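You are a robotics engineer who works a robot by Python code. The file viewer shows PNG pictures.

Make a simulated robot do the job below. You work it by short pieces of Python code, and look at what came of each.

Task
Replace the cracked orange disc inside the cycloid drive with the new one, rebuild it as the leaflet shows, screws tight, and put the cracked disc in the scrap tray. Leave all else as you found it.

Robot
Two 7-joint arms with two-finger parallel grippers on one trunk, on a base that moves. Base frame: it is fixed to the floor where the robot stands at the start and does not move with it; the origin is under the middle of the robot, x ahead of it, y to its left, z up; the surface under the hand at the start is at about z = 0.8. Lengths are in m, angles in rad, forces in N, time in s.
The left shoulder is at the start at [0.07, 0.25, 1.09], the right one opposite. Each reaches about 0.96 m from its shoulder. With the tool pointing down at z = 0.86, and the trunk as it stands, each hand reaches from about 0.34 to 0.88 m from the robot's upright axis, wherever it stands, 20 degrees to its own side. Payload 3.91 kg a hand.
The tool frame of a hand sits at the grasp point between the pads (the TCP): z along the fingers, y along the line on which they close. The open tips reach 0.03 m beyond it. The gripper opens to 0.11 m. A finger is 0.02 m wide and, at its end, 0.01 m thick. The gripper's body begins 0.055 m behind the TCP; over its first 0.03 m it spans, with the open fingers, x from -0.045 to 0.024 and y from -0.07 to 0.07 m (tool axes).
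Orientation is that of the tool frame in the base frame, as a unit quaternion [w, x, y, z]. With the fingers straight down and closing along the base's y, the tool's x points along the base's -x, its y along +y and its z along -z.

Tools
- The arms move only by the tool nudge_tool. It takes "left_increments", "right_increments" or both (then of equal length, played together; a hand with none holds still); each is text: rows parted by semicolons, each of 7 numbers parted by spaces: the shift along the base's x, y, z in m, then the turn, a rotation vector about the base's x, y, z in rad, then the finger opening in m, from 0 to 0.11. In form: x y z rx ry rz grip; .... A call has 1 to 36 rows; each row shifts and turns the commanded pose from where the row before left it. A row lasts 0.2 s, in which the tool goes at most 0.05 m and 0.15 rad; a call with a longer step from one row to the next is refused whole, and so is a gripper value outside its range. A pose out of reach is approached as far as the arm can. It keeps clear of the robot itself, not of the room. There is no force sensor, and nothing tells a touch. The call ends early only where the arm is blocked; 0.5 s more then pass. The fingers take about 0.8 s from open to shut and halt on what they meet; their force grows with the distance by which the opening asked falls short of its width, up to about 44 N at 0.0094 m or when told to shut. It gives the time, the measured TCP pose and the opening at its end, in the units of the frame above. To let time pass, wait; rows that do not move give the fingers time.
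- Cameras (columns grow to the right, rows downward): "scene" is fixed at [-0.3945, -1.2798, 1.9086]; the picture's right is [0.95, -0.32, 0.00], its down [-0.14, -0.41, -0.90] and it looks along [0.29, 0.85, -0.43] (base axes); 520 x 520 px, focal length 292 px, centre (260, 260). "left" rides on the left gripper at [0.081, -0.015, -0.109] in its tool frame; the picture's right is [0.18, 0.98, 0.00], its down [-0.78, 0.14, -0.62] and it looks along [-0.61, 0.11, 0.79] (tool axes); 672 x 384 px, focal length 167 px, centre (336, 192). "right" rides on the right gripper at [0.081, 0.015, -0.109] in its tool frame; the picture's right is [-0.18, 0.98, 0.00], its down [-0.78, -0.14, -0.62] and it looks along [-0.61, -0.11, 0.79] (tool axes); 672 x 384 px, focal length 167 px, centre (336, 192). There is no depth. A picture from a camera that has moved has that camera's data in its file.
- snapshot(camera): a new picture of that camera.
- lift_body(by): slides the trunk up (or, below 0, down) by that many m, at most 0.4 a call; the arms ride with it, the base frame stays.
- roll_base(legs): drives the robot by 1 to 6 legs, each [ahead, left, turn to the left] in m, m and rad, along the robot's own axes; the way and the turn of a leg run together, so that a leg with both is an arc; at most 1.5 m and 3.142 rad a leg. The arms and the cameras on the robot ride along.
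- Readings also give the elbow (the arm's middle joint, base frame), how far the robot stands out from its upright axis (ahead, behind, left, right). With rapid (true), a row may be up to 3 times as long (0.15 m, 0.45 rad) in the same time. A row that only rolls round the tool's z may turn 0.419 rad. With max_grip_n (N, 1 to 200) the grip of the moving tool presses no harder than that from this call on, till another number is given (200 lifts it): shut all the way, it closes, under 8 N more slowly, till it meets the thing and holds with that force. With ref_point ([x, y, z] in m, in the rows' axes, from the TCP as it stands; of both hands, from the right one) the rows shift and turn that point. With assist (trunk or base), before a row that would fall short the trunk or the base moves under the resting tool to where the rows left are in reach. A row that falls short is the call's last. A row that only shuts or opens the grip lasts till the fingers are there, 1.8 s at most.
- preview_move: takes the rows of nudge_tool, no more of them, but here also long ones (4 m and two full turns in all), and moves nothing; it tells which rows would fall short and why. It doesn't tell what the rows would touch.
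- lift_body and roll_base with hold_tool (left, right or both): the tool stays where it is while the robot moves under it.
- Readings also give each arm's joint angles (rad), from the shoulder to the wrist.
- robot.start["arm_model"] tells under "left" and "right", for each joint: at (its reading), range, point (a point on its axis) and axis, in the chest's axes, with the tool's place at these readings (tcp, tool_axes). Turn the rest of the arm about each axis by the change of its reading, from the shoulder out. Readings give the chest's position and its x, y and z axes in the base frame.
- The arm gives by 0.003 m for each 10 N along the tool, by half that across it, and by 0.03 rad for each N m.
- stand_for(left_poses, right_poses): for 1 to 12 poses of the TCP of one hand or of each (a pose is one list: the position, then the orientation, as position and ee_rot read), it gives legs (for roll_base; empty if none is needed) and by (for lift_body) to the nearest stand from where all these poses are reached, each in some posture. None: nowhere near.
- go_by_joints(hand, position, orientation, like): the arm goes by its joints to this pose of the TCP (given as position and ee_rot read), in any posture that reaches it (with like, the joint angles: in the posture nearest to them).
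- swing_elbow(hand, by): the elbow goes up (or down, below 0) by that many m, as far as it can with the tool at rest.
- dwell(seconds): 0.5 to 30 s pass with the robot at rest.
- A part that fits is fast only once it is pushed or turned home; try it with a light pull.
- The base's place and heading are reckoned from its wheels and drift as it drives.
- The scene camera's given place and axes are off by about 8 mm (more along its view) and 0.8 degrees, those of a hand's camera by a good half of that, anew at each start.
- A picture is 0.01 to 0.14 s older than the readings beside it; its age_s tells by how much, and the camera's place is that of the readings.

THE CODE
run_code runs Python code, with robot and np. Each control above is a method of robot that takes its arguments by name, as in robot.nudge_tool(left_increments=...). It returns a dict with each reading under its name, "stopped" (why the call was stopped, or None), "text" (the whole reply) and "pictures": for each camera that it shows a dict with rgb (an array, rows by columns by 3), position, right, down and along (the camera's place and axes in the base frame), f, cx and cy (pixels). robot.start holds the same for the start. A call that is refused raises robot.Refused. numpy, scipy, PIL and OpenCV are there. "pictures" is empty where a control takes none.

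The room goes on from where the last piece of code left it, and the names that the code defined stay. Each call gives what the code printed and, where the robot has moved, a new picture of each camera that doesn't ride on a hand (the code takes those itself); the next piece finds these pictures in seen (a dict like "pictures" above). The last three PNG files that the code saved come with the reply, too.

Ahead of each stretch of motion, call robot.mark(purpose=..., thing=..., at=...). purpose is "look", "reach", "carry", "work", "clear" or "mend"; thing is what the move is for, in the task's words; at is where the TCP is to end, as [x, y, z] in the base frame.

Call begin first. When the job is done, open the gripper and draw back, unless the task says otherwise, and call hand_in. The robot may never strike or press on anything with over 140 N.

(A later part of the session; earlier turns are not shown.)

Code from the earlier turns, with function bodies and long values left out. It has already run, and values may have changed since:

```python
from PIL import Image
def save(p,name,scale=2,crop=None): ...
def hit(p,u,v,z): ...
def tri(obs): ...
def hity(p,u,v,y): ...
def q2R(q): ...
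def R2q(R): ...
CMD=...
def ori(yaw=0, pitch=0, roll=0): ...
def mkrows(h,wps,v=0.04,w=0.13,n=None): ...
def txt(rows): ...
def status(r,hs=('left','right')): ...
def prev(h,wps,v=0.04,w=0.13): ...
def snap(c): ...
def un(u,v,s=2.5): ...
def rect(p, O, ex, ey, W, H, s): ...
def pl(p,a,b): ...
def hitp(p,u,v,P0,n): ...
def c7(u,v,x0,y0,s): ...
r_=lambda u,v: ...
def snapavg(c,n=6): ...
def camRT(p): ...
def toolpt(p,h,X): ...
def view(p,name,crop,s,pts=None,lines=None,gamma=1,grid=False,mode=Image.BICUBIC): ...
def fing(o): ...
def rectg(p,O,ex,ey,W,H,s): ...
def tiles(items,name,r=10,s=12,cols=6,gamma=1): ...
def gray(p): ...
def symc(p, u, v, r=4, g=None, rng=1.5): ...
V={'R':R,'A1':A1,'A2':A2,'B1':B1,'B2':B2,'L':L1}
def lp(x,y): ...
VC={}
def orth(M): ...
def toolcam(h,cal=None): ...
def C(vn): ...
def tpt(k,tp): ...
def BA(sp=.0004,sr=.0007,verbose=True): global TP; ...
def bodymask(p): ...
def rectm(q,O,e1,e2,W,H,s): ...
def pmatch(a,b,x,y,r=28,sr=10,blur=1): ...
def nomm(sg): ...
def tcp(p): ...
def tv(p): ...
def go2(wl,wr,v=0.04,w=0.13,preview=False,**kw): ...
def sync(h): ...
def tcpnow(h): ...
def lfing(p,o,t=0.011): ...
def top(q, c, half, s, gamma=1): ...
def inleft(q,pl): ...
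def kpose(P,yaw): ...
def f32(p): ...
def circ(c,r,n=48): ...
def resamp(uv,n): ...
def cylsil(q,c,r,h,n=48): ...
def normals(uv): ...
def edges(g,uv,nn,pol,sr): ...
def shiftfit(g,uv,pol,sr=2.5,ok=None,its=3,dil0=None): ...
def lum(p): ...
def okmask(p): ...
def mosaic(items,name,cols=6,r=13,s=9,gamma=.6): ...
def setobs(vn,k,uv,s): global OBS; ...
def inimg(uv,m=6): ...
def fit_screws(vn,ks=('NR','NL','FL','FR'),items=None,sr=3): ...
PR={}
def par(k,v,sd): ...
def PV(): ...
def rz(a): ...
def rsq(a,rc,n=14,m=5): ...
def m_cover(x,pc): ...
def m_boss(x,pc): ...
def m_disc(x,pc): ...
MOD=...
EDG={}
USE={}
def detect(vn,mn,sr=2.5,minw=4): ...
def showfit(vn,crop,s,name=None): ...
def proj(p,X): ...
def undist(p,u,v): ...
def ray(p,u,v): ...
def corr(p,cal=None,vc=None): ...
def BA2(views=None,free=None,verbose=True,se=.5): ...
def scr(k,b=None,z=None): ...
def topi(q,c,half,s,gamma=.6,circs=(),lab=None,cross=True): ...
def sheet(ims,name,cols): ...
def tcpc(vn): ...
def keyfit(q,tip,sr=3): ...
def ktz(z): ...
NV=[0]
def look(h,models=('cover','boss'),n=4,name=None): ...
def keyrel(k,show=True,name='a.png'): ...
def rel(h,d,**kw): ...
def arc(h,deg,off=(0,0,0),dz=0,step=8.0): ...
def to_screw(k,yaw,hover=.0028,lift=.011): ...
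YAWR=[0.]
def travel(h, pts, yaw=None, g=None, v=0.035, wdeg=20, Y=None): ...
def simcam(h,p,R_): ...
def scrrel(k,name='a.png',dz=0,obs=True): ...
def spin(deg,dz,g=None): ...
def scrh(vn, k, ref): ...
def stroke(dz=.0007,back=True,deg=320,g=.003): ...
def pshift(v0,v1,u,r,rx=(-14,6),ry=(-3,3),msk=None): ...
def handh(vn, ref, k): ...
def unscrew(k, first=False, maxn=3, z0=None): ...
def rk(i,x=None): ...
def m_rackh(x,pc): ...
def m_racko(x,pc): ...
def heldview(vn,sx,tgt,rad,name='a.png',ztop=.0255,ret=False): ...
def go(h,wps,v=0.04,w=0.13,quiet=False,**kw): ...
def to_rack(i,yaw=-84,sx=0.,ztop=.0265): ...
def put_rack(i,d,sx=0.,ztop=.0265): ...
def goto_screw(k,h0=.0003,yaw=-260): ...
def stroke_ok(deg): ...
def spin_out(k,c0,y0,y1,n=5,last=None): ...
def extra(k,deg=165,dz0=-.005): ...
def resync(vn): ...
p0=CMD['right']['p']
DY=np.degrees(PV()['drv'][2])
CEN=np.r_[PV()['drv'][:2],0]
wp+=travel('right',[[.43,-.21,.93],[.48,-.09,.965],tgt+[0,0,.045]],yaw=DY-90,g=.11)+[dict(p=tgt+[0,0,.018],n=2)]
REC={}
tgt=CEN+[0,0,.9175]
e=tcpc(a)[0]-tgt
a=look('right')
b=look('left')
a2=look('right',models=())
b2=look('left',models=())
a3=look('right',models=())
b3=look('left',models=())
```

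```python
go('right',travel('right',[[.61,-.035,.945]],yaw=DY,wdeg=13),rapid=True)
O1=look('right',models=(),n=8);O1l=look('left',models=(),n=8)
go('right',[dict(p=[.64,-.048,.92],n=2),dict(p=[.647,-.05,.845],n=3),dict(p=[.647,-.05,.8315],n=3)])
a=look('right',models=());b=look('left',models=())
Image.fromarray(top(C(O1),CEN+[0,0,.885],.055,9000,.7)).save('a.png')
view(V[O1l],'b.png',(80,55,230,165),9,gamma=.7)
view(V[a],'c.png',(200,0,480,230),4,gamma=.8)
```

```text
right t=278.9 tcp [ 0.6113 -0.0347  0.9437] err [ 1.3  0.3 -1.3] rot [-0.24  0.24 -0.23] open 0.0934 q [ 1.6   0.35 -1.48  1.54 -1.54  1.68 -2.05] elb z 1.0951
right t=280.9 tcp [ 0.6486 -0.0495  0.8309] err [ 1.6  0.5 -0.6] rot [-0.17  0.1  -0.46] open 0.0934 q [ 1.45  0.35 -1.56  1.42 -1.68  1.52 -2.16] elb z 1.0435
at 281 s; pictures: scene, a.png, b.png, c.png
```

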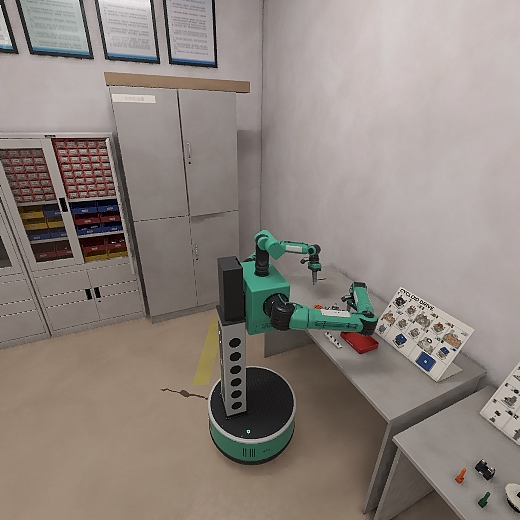

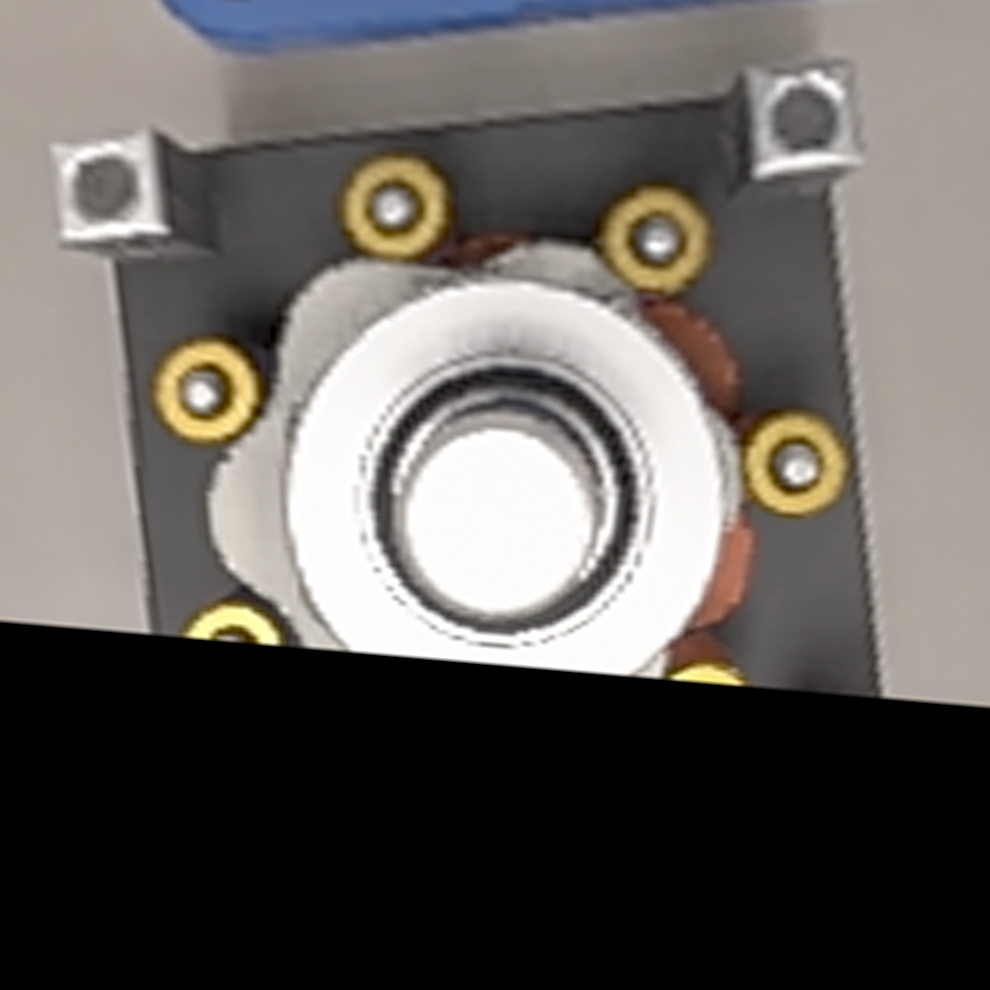

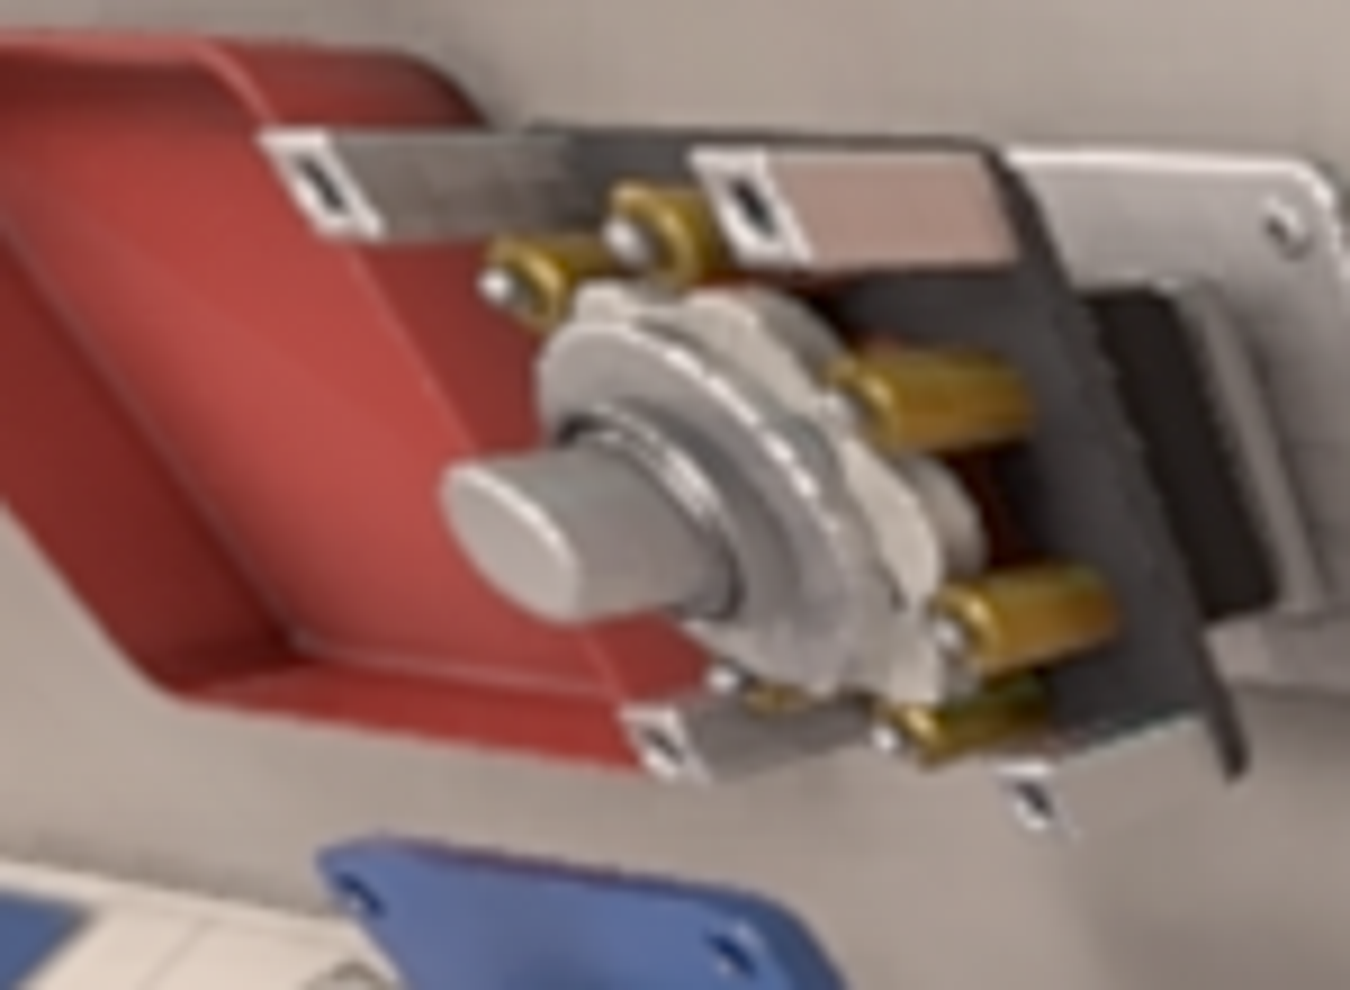

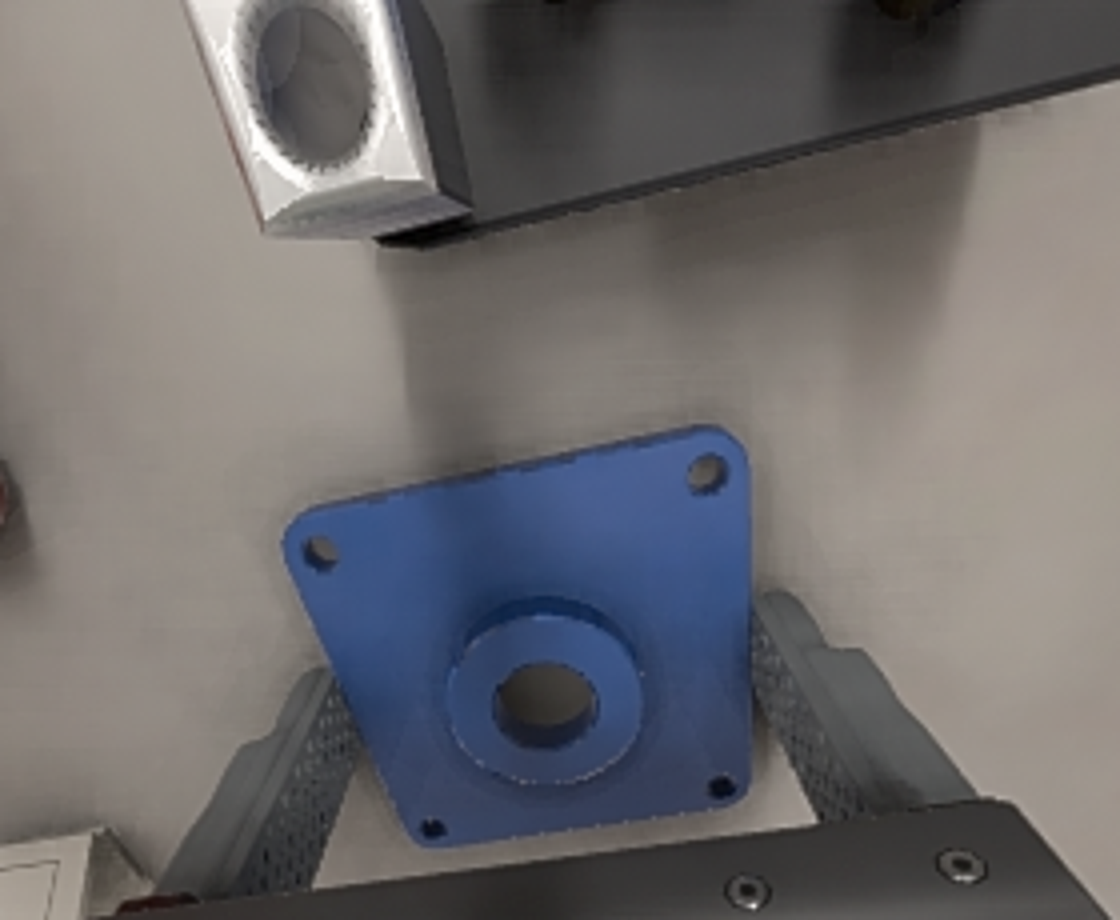

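```python
go('right',[rel('right',[0,0,-1.2],n=1),dict(n=1)])
a=look('right',models=());REC['cover']['park']=dict(v=a,cmd=CMD['right']['p'].copy(),yaw=YAWR[0])
robot.mark(purpose='clear',thing='blue cover',at=[.64,-.048,.93])
go('right',[dict(g=.106,n=1)],quiet=True)
b=look('right',models=());REC['cover']['park']['open']=b
print(pshift(a,b,proj(C(a),tcp(V[a])[0]+[0,0,-.013]),18,(-3,3)))
robot.mark(purpose='reach',thing='bearing',at=list(CEN+[0,0,.912]))
go('right',[rel('right',[0,0,20],n=1),dict(p=[.635,-.04,.93],n=3),dict(p=[.575,-.028,.958],n=2,g=.05)])
O2=look('right',models=(),n=8)
go('right',[dict(p=CEN+[.01,0,.955],n=2,g=.04),dict(p=CEN+[0,0,.94],n=2)])
O3=look('right',models=(),n=8);O3l=look('left',models=(),n=8)
Image.fromarray(top(C(O2),CEN+[0,0,.88],.055,9000,.7)).save('a.png')
view(V[O3],'b.png',(270,80,410,220),8,gamma=.8)
view(V[O3l],'c.png',(70,55,220,165),8,gamma=.7)
```

```text
right t=281.5 tcp [ 0.6484 -0.0492  0.8311] err [1.4 0.8 0.8] rot [-0.05 -0.04 -0.01] open 0.0934 q [ 1.45  0.35 -1.56  1.42 -1.68  1.52 -2.17] elb z 1.0432
(array([-0.0013,  0.2696]), np.float64(0.9923310875892639))
right t=283.7 tcp [ 0.576  -0.0271  0.9566] err [ 1.   0.9 -1.4] rot [-0.27 -0.14 -0.05] open 0.0505 q [ 1.6   0.37 -1.46  1.66 -1.54  1.69 -1.95] elb z 1.1038
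right t=284.9 tcp [ 0.5189 -0.0217  0.9401] err [1.2 0.3 0.1] rot [-0.08 -0.1   0.1 ] open 0.04 q [ 1.58  0.39 -1.47  1.84 -1.54  1.67 -1.8 ] elb z 1.0951
at 285 s; pictures: scene, a.png, b.png, c.png
```

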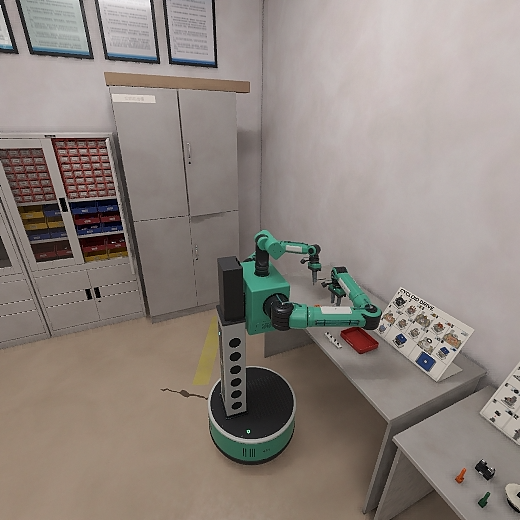

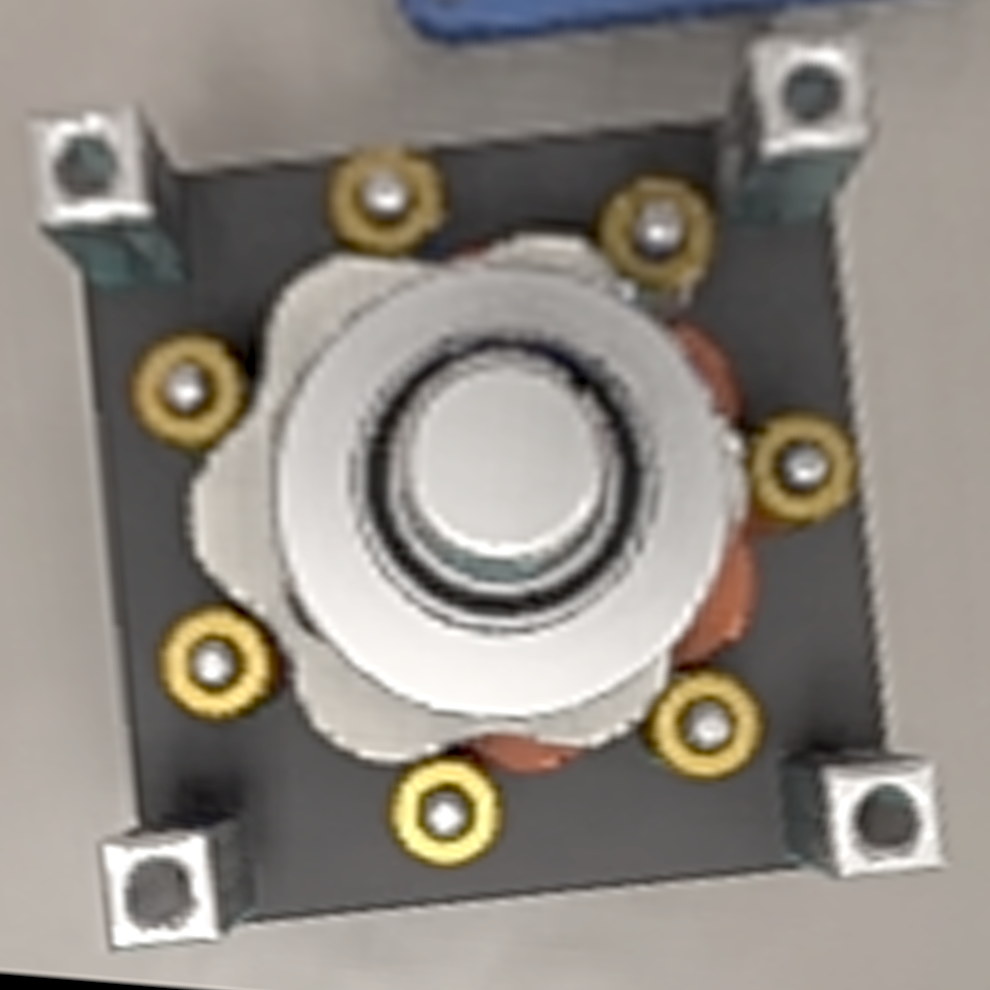

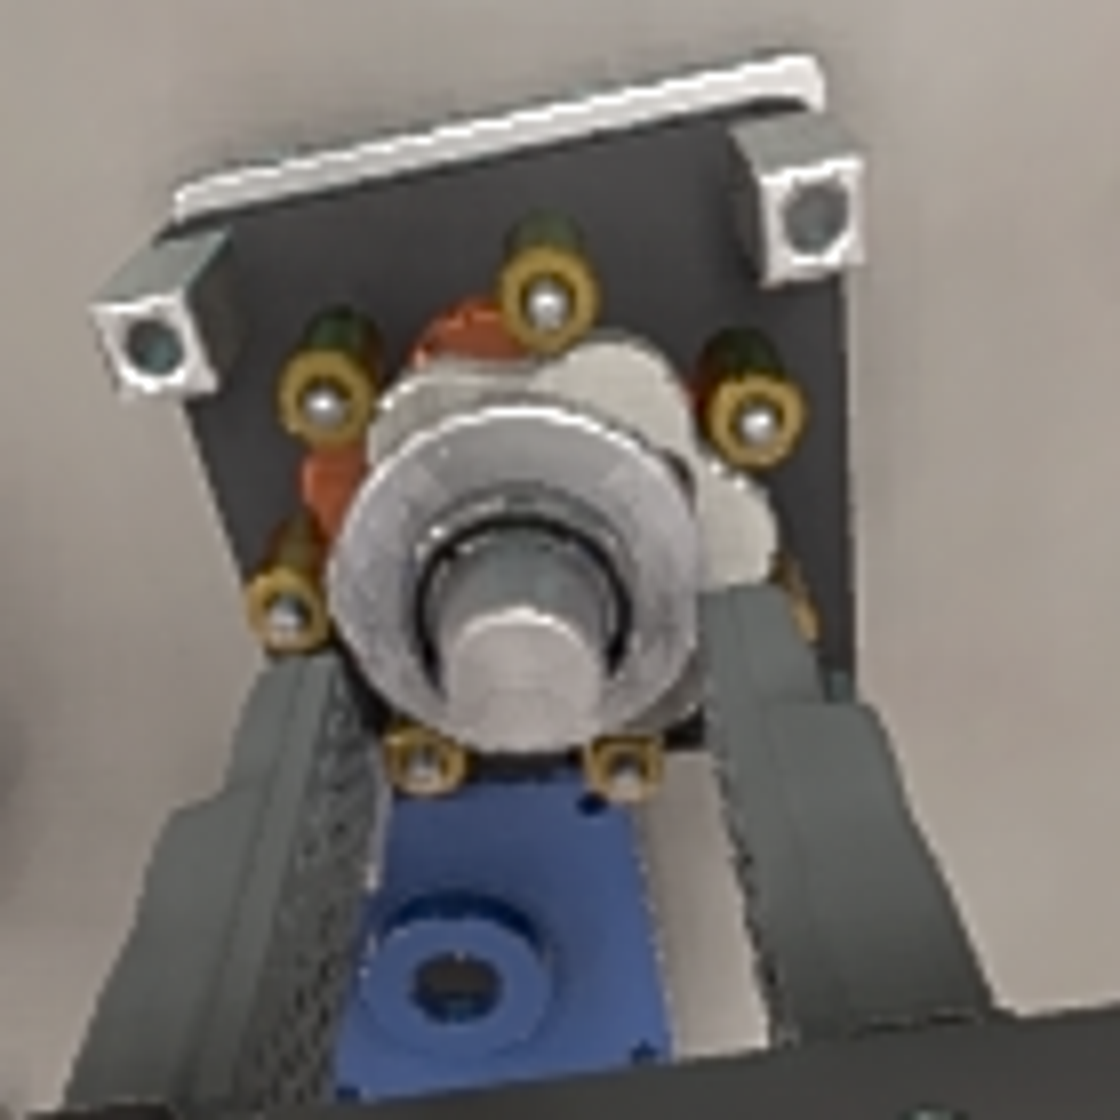

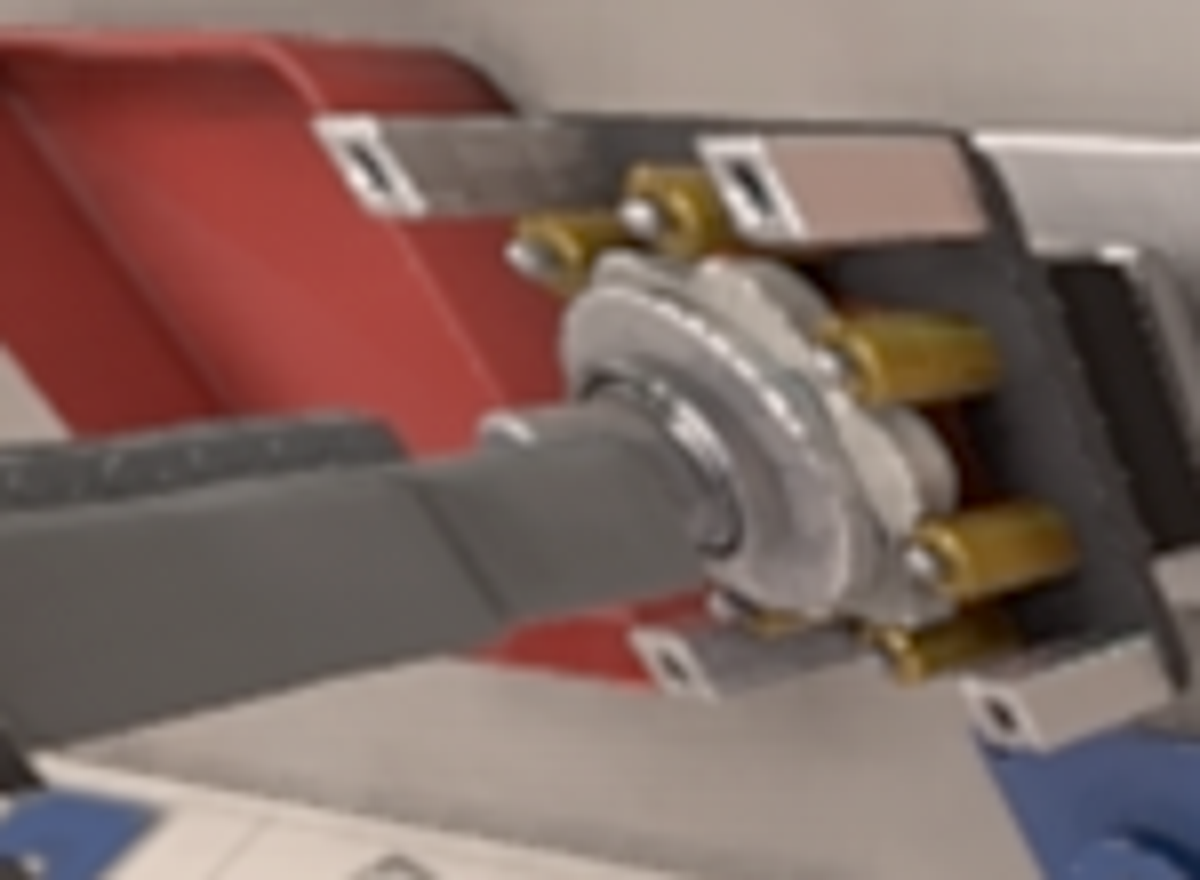

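```python
par('post',[.887,.0389,.0036],[.003,.001,.001]);par('rol',[.879,.035,.006,0],[.005,.002,.001,.03])
def drvp(x,y,z,X=None):
    X=X or PV();return np.r_[X['drv'][:2],z]+rz(X['drv'][2])@[x,y,0]
def rolc(i,X=None,z=None):
    X=X or PV();r=X['rol'];a=-np.pi/2+i*2*np.pi/7+r[3];return drvp(r[1]*np.cos(a),r[1]*np.sin(a),r[0] if z is None else z,X)
NOROL=set()
def m_post(x,pc):
    z,b,r=x['post'];u=circ([0,0,0],1,14);p=np.vstack([drvp(sx*b,sy*b,z,x)+u*r for sx in(1,-1) for sy in(1,-1)]);return p,np.vstack([u]*4),np.ones(len(p),bool)
def m_rol(x,pc):
    u=circ([0,0,0],1,18);p=np.vstack([rolc(i,x)+u*x['rol'][2] for i in range(7)]);nn=np.vstack([u]*7);d=pc-p
    use=np.repeat([i not in NOROL for i in range(7)],18)
    if np.linalg.norm(d[0,:2])/d[0,2]>1: use&=(d*nn).sum(1)<0
    return p,nn,use
MOD['post']=(m_post,lambda a:a.mean(2),1,None);MOD['rol']=(m_rol,lambda a:np.clip(a[...,1]-a[...,2],0,None)*1.5+.0*a[...,0],-1,None)
vs=[O1,O2,O3,O1l,O3l,a3,b3]
for v in vs: USE[v]=['post','rol']
USE[a3]=['post'];USE[b3]=['post']
for v in(O1l,O3l): USE[v].append('disc')
par('drv',PV()['drv'],[.0005,.0005,.004])
for sr in(4,3,2,1.5):
    for v in vs:
        for mn in USE[v]: detect(v,mn,sr,minw=6)
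    BA2(views=vs,free=['post','rol','drv'],verbose=2 if sr==1.5 else False)
sheet([showfit(O2,(270,0,420,160),5),showfit(O3,(270,80,420,200),5),showfit(O1l,(80,55,230,165),5),showfit(O1,(270,0,420,110),5)],'a.png',2)
```

```text
cost 166.68144263859557 895
drv [517.46 -21.39 100.7 ] [0.14 0.29 1.04]
post [886.26  38.95   3.52] [0.28 0.07 0.04]
rol [879.29  35.1    5.81  -1.05] [0.3  0.07 0.03 1.43]
vl128 [-0.86 -1.25  0.75 -0.25  0.09 -0.33] 
vl130 [-1.03 -1.47  1.02 -0.47  0.18 -0.26] 
vl137 [-1.   -1.72  0.8  -0.52  0.35 -0.36] 
vr127 [ 0.18 -0.5  -0.31 -0.08 -0.05 -0.03] 
vr129 [ 0.43  0.05  0.8   0.01 -0.07  0.04] 
vr135 [ 0.22 -0.4  -0.74 -0.06 -0.01  0.23] 
vr136 [ 0.5  -0.36  0.32 -0.11 -0.12 -0.01] 
{'r129:post': (28, 0.59), 'r129:rol': (82, 0.21), 'r135:post': (52, 0.4), 'r135:rol': (126, 0.26), 'r136:post': (26, 0.37), 'r136:rol': (106, 0.44), 'l130:post': (53, 0.71), 'l130:rol': (30, 0.46), 'l130:disc': (96, 0.22), 'l137:post': (56, 0.61), 'l137:rol': (35, 0.56), 'l137:disc': (96, 0.37), 'r127:post': (25, 0.59), 'l128:post': (32, 0.68)}
at 285 s; pictures: a.png
```

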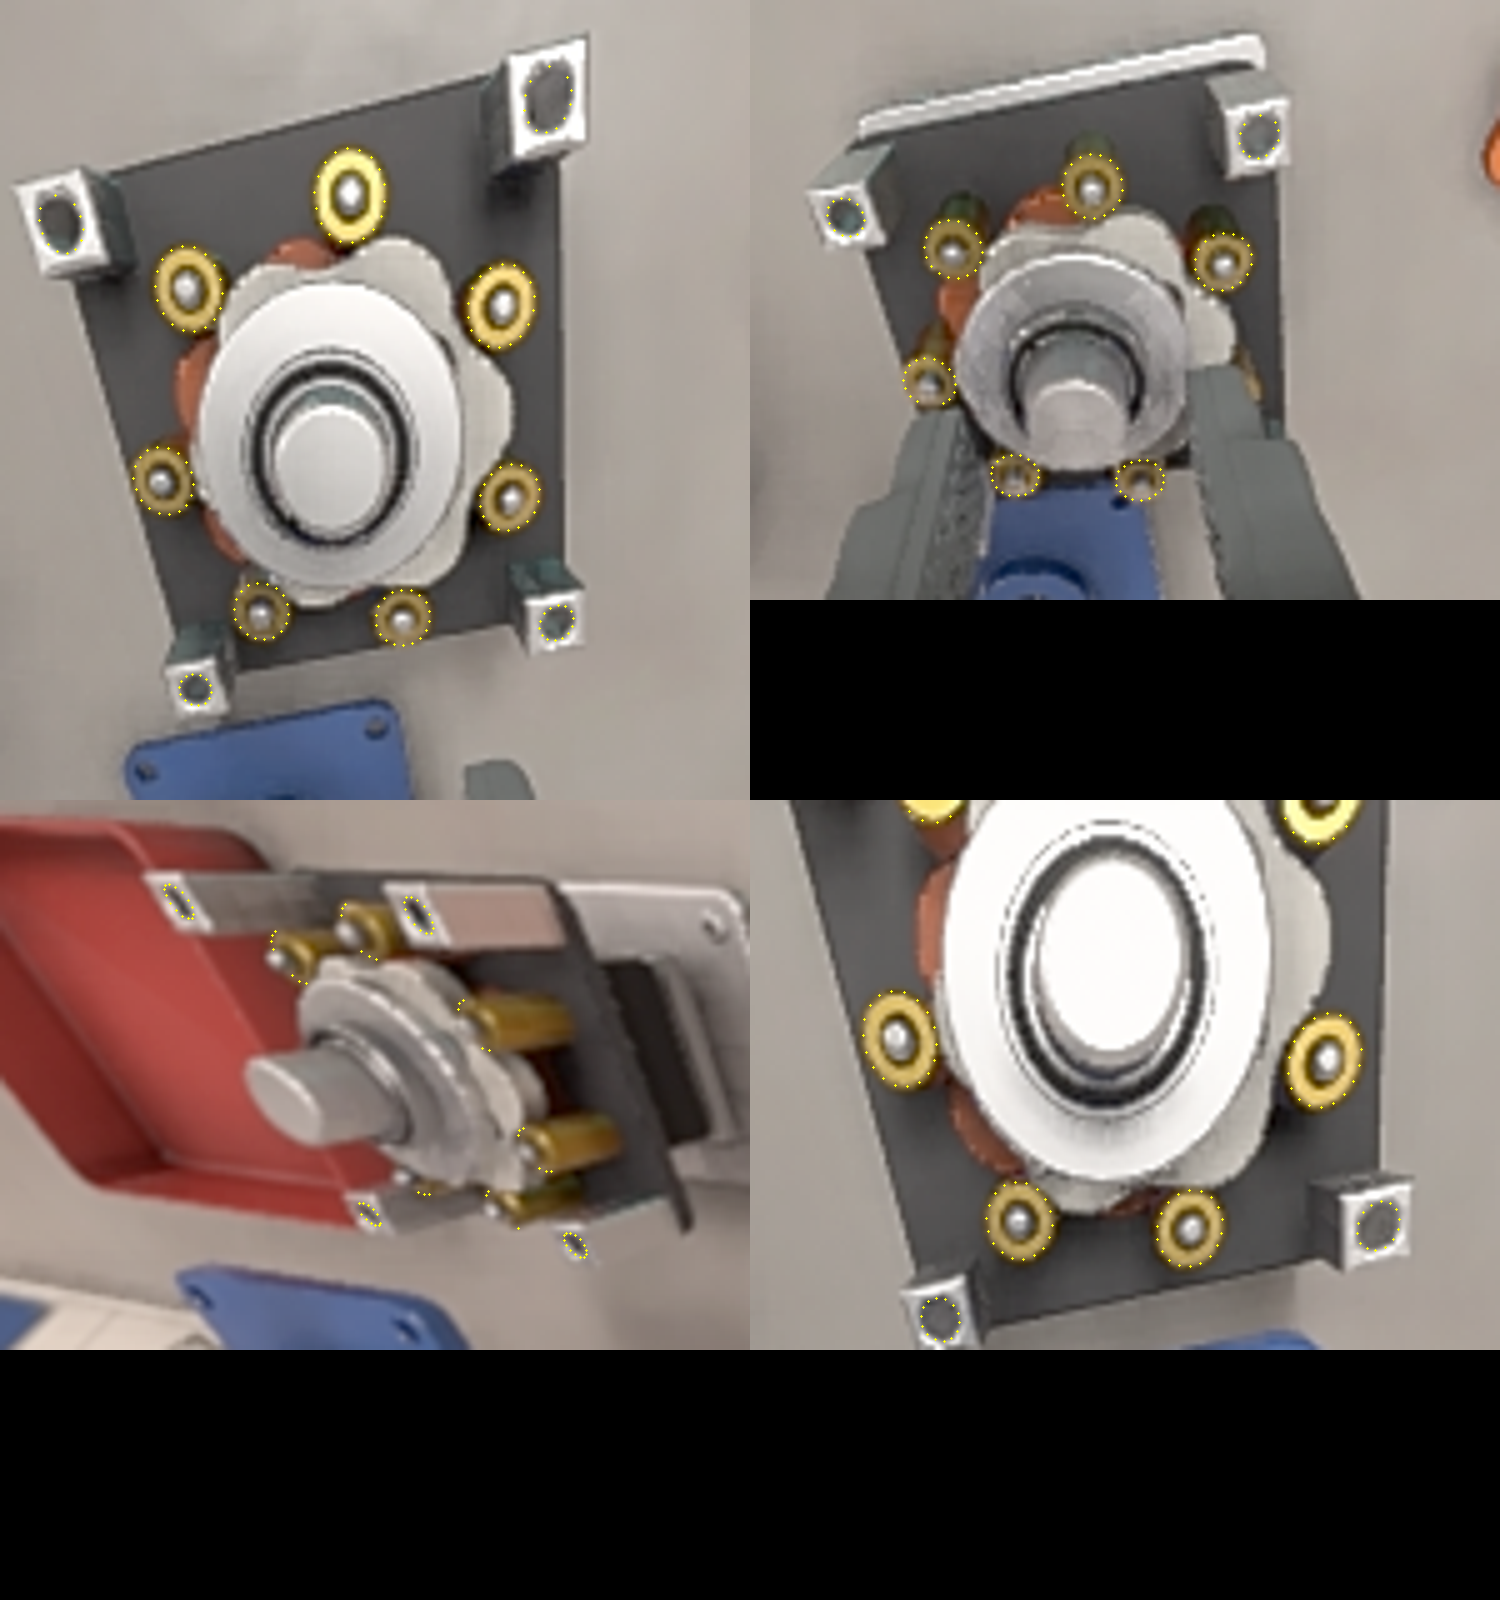

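```python
CEN=np.r_[PV()['drv'][:2],0];DY=np.degrees(PV()['drv'][2]);SB=.03895
def fitcirc(vs,r0,z0,pol,chan=lum,sr=1.5,c=None,fixr=False,sel=None):
    x=np.array([r0,z0]);c=CEN if c is None else c
    for it in range(3):
        A=[];B=[];W=[]
        for v in vs:
            q=C(v);u=circ([0,0,0],1,60);p=c*[1,1,0]+u*x[0]+[0,0,x[1]];uv=proj(q,p);nn=normals(uv)
            t,w=edges(chan(q),uv,nn,pol,sr);w=np.minimum(w,25)*okmask(q)(uv)*(uv[:,1]>2)
            if sel: w=w*sel(((q['position']-p)*u).sum(1)/(q['position'][2]-x[1]))
            A.append(np.c_[((proj(q,p+u*1e-3)-uv)*nn).sum(1),((proj(q,p+[0,0,1e-3])-uv)*nn).sum(1)]);B.append(t);W.append(w)
        A=np.vstack(A);B=np.concatenate(B);W=np.concatenate(W);ww=W
        for k in range(8):
            d=np.linalg.solve(A.T@(A*ww[:,None])+np.diag([1e6 if fixr else 0,0]),A.T@(ww*B));e=B-A@d;ww=W/(1+(e/.3)**2)
        x=x+d*1e-3
    return x
def dark(q): return -lum(q)
fl=fitcirc([O1,O2,O3],.0245,.8855,-1);print('flange',fl)
sh=fitcirc([O1,O2,O3,O1l],.009,.908,-1);print('shaft',sh)
for z in(.889,.892,.895):
    print('seal out',fitcirc([O1,O2,O3],.0138,z,1),'seal in',fitcirc([O1,O2,O3],.0117,z,-1))
def cl(q,r,z,c=None): 
    p=circ((CEN if c is None else c)*[1,1,0]+[0,0,z],r,60);return proj(q,np.vstack([p,p[:1]]))
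ims=[]
for v,cr,s in((O1l,(120,75,195,145),10),(O3,(300,115,375,185),10)):
    q=C(v);ims.append(np.array(view(q,None,cr,s,gamma=.9,lines=[cl(q,*fl),cl(q,*sh),cl(q,.015,.892)])))
    ims.append(np.array(view(q,None,cr,s,gamma=.9)))
sheet(ims,'a.png',2)
```

```text
flange [0.0253 0.887 ]
shaft [0.0096 0.9102]
seal out [0.0126 0.8921] seal in [0.011  0.8931]
seal out [0.0127 0.8931] seal in [0.0112 0.894 ]
seal out [0.0133 0.8946] seal in [0.0111 0.8943]
at 285 s; pictures: a.png
```

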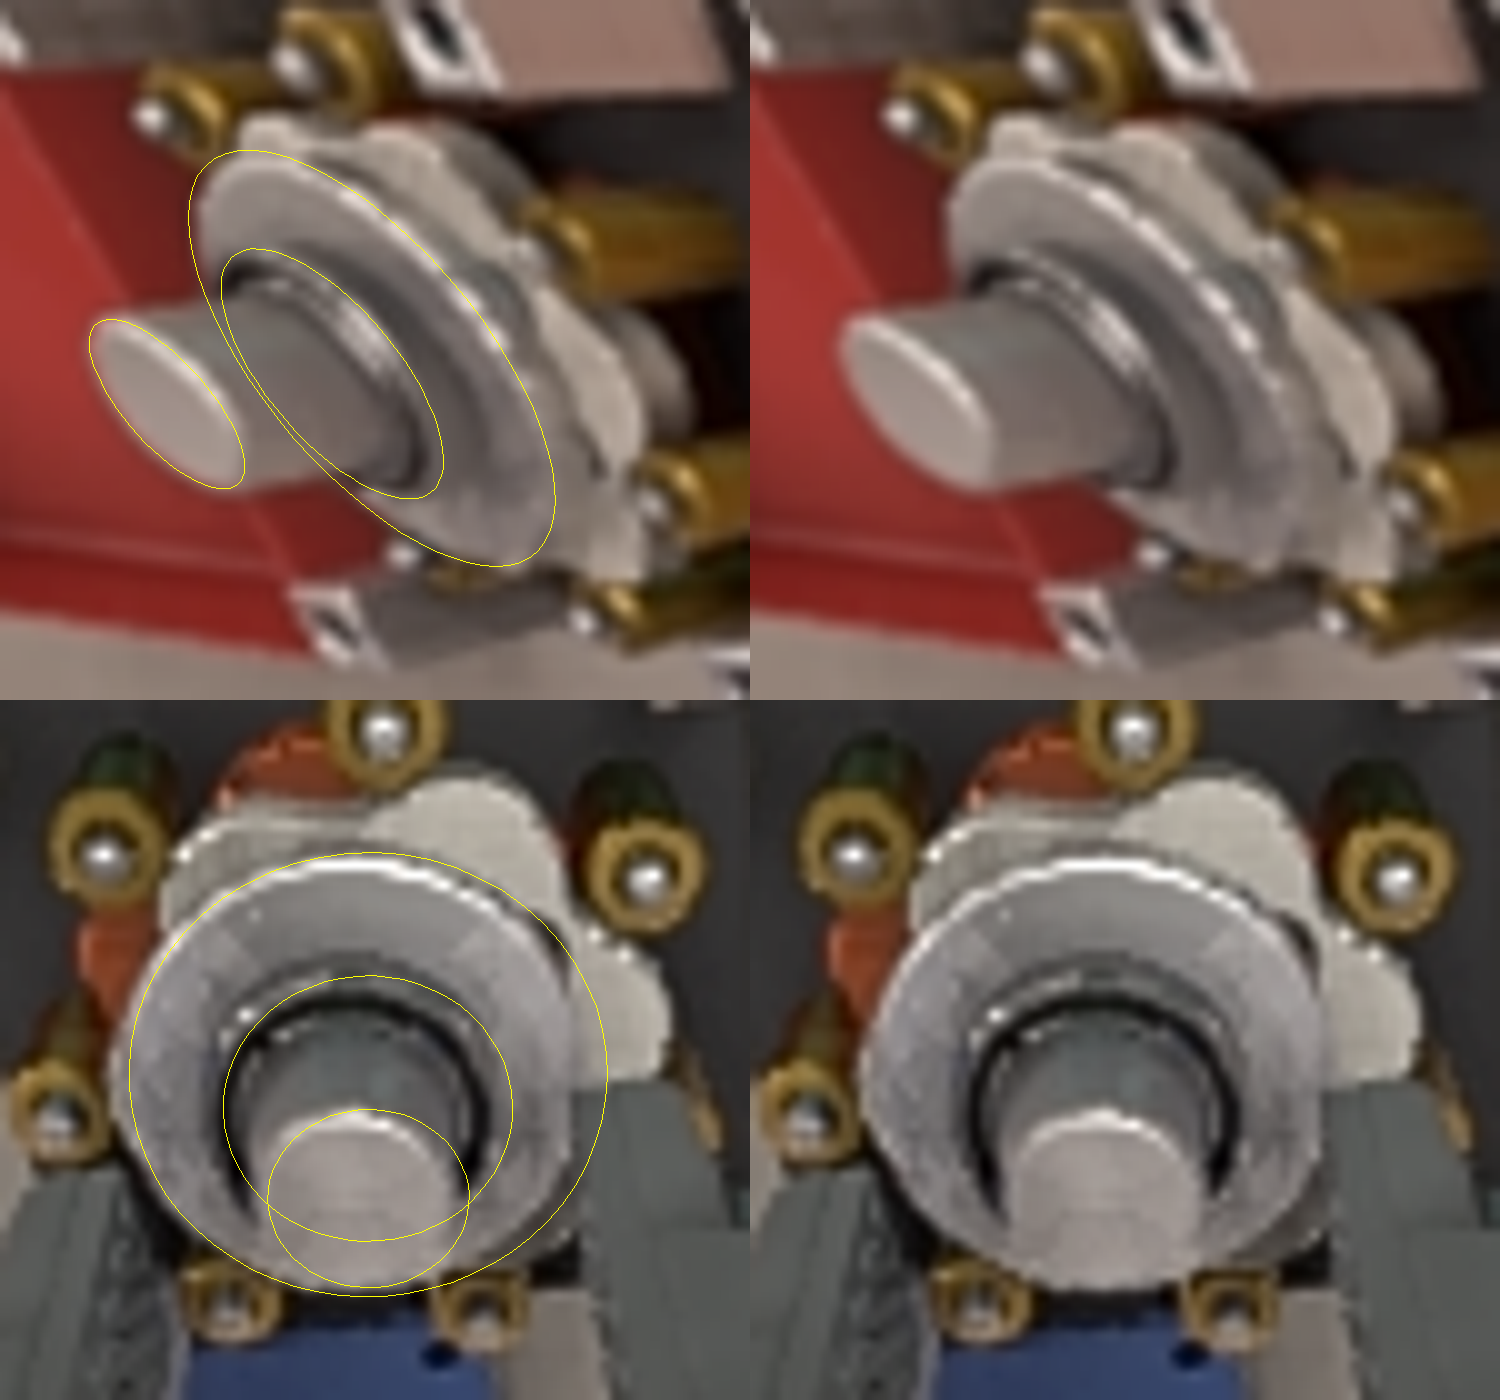

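```python
def fitc(vs,c0,r0,pol,chan=lum,sr=1.8,free=(1,1,1,1),sel=None,its=3):
    x=np.r_[c0,r0].astype(float)
    for it in range(its):
        A=[];B=[];W=[]
        for v in vs:
            q=C(v) if isinstance(v,str) else v;u=circ([0,0,0],1,60);p=x[:3]+u*x[3];uv=proj(q,p);nn=normals(uv)
            t,w=edges(chan(q),uv,nn,pol,sr);w=np.minimum(w,25)*okmask(q)(uv)*(uv[:,1]>2)
            if sel: w=w*sel(((q['position']-p)*u).sum(1)/(q['position'][2]-x[2]))
            A.append(np.stack([((proj(q,p+e*1e-3)-uv)*nn).sum(1) for e in(*np.eye(3),u)],1));B.append(t);W.append(w)
        A=np.vstack(A);B=np.concatenate(B);W=np.concatenate(W);ww=W
        for k in range(8):
            d=np.linalg.solve(A.T@(A*ww[:,None])+np.diag([1e-2 if f else 1e7 for f in free]),A.T@(ww*B));e=B-A@d;ww=W/(1+(e/.3)**2)
        x=x+d*1e-3
    return x
fl=fitc([O1,O2,O3],CEN+[0,-.001,.887],.025,-1);print('flange',fl,(fl[:2]-CEN[:2])*1e3)
se=fitc([O1,O2,O3],CEN+[0,-.001,.8935],.0135,1);print('seal',se,(se[:2]-CEN[:2])*1e3)
sh=fitc([O1,O2,O3,O1l],CEN+[0,-.001,.91],.0096,-1);print('shaft',sh,(sh[:2]-CEN[:2])*1e3)
print((tcpc(O3)[0]-CEN)*1e3)
```

```text
flange [ 0.5176 -0.0231  0.8851  0.0243] [ 0.0996 -1.7499]
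seal [ 0.5182 -0.0232  0.8922  0.0143] [ 0.7381 -1.8007]
shaft [ 0.5184 -0.0232  0.9089  0.0097] [ 0.9128 -1.7707]
[  1.9589  -0.676  940.4786]
at 285 s; pictures: none, as the robot has not moved
```

```python
DM=('post','rol')
def look(h,models=DM,n=4,name=None):
    NV[0]+=1;vn=name or h[0]+str(NV[0]);V[vn]=snapavg(h,n);USE[vn]=list(models)
    if models:
        for sr in(3,1.5):
            for mn in models: detect(vn,mn,sr,minw=6)
            if any((vn,mn) in EDG for mn in models): BA2(views=[vn],free=[],verbose=False)
    return vn
def both(name='a.png',lines=None,cr=(285,105,395,205),cl_=(100,60,210,160),s=7,lm=('post','disc'),rm=DM):
    a=look('right',rm);b=look('left',lm)
    t=tcpc(a)[0];print(a,b,'tcp-CEN',np.round((t-CEN)*1e3,2),'vc',np.round(VC.get(a,np.zeros(6))[:3]*1e3,1))
    if name: sheet([np.array(view(C(a),None,cr,s,gamma=.8,lines=lines(C(a)) if lines else None)),np.array(view(C(b),None,cl_,s,gamma=.7,lines=lines(C(b)) if lines else None))],name,2)
    return a,b
resync(O3)
tgt=np.array([.518,-.023,.9168])
go('right',[dict(p=tgt+[0,0,.01],n=1),dict(p=tgt,n=2),dict(n=1)])
a,b=both('b.png')
go('right',[dict(g=.025,n=1),dict(n=2)])
a,b=both('a.png');REC['bearing']=dict(seat=(a,b),cmd=CMD['right']['p'].copy(),yaw=YAWR[0])
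```

```text
right t=285.9 tcp [ 0.5166 -0.0224  0.9146] err [-1.4  0.6 -2.2] rot [-0.19 -0.09 -0.02] open 0.04 q [ 1.54  0.4  -1.49  1.85 -1.58  1.65 -1.8 ] elb z 1.0799
r138 l139 tcp-CEN [ -0.14  -0.43 915.49] vc [0.7 0.5 0.8]
right t=286.8 tcp [ 0.5164 -0.0209  0.9165] err [-1.6  2.1 -0.3] rot [-0.03 -0.04  0.05] open 0.0307 q [ 1.54  0.4  -1.49  1.85 -1.58  1.64 -1.8 ] elb z 1.0799
r140 l141 tcp-CEN [ -0.12  -0.75 915.89] vc [ 0.9 -1.2 -0.6]
at 287 s; pictures: scene, b.png, a.png
```

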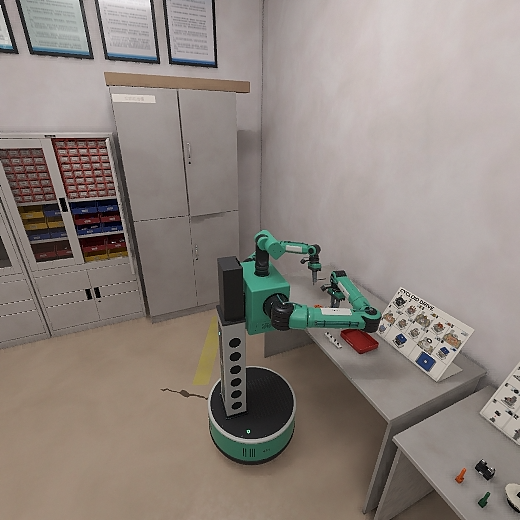

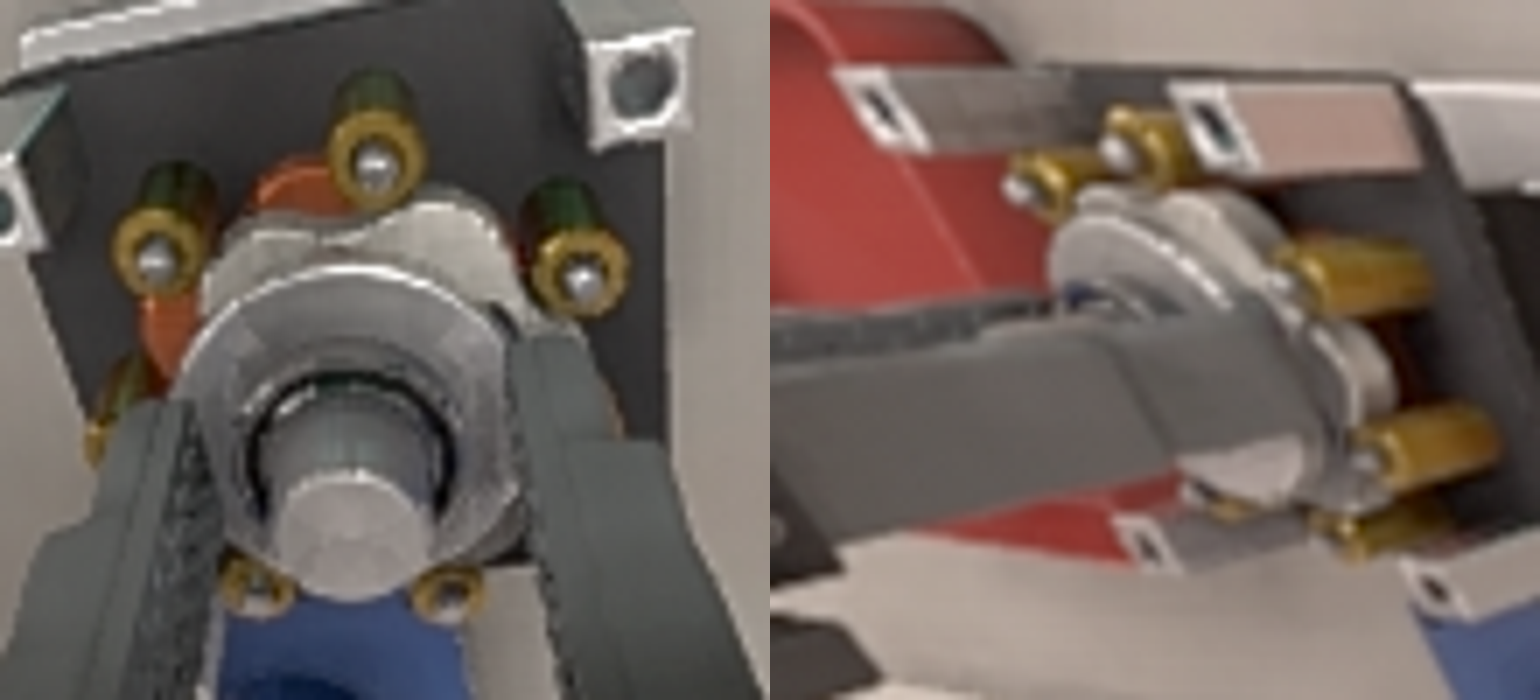

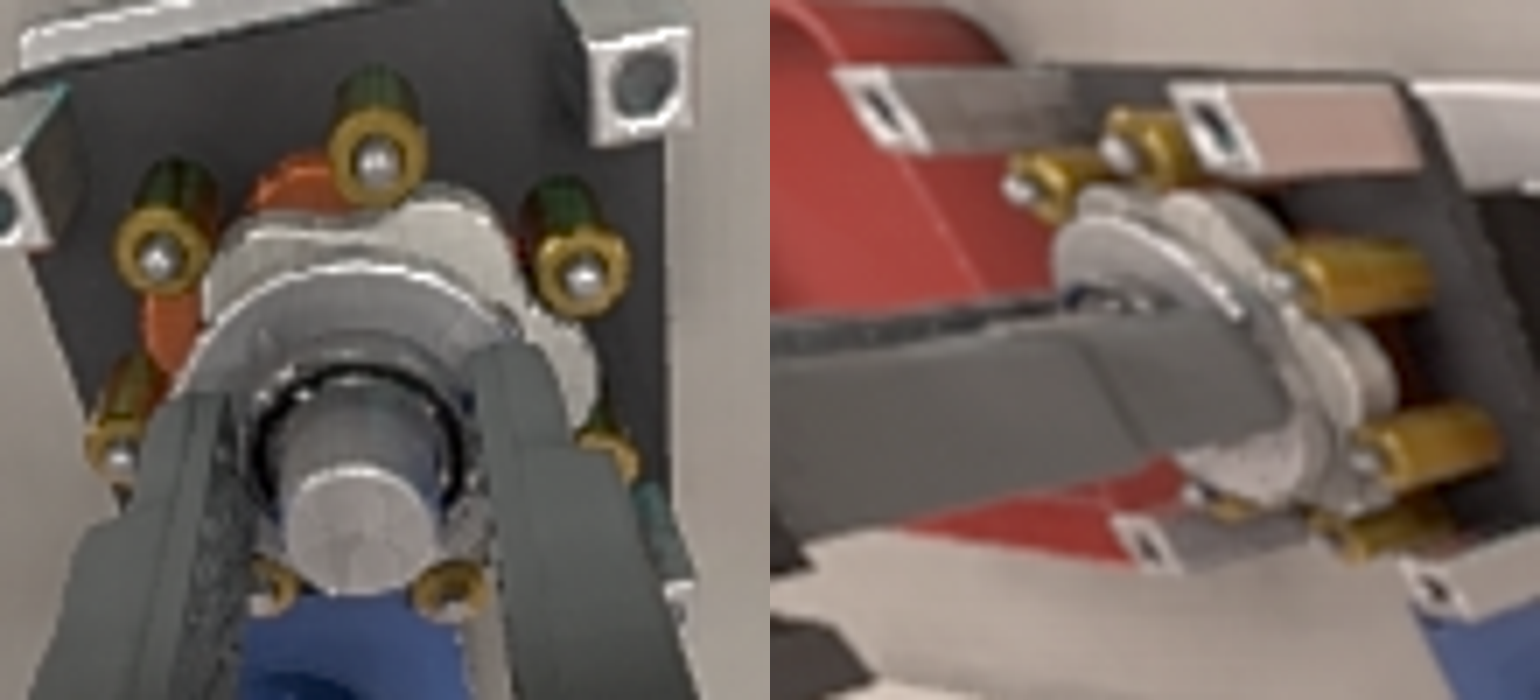

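```python
PARK={'bearing':np.array([.40,-.065]),'flange':np.array([.635,.075]),'white':np.array([.385,.075]),'cam':np.array([.40,-.025]),'spacer':np.array([.395,.012])}
robot.mark(purpose='carry',thing='bearing',at=[*PARK['bearing'],.832])
go('right',[rel('right',[0,0,10],n=3)])
a,b=both('b.png')
go('right',[rel('right',[0,0,20],n=4)])
a2,b2=both('a.png');REC['bearing']['up']=[(10,a,b),(30,a2,b2)]
```

```text
right t=287.7 tcp [ 0.5156 -0.0222  0.9264] err [-2.4  0.8 -0.4] rot [-0.01 -0.1  -0.03] open 0.0307 q [ 1.56  0.4  -1.48  1.85 -1.57  1.66 -1.8 ] elb z 1.0857
r142 l143 tcp-CEN [ -0.69  -1.38 926.18] vc [ 1.1 -0.5 -0.3]
right t=288.9 tcp [ 0.5181 -0.0239  0.9463] err [ 0.1 -0.9 -0.5] rot [-0.04 -0.15 -0.02] open 0.0307 q [ 1.58  0.4  -1.46  1.84 -1.53  1.68 -1.8 ] elb z 1.0954
r144 l145 tcp-CEN [ -0.5   -1.7  946.18] vc [-1.1  0.8 -0.1]
at 289 s; pictures: scene, b.png, a.png
```

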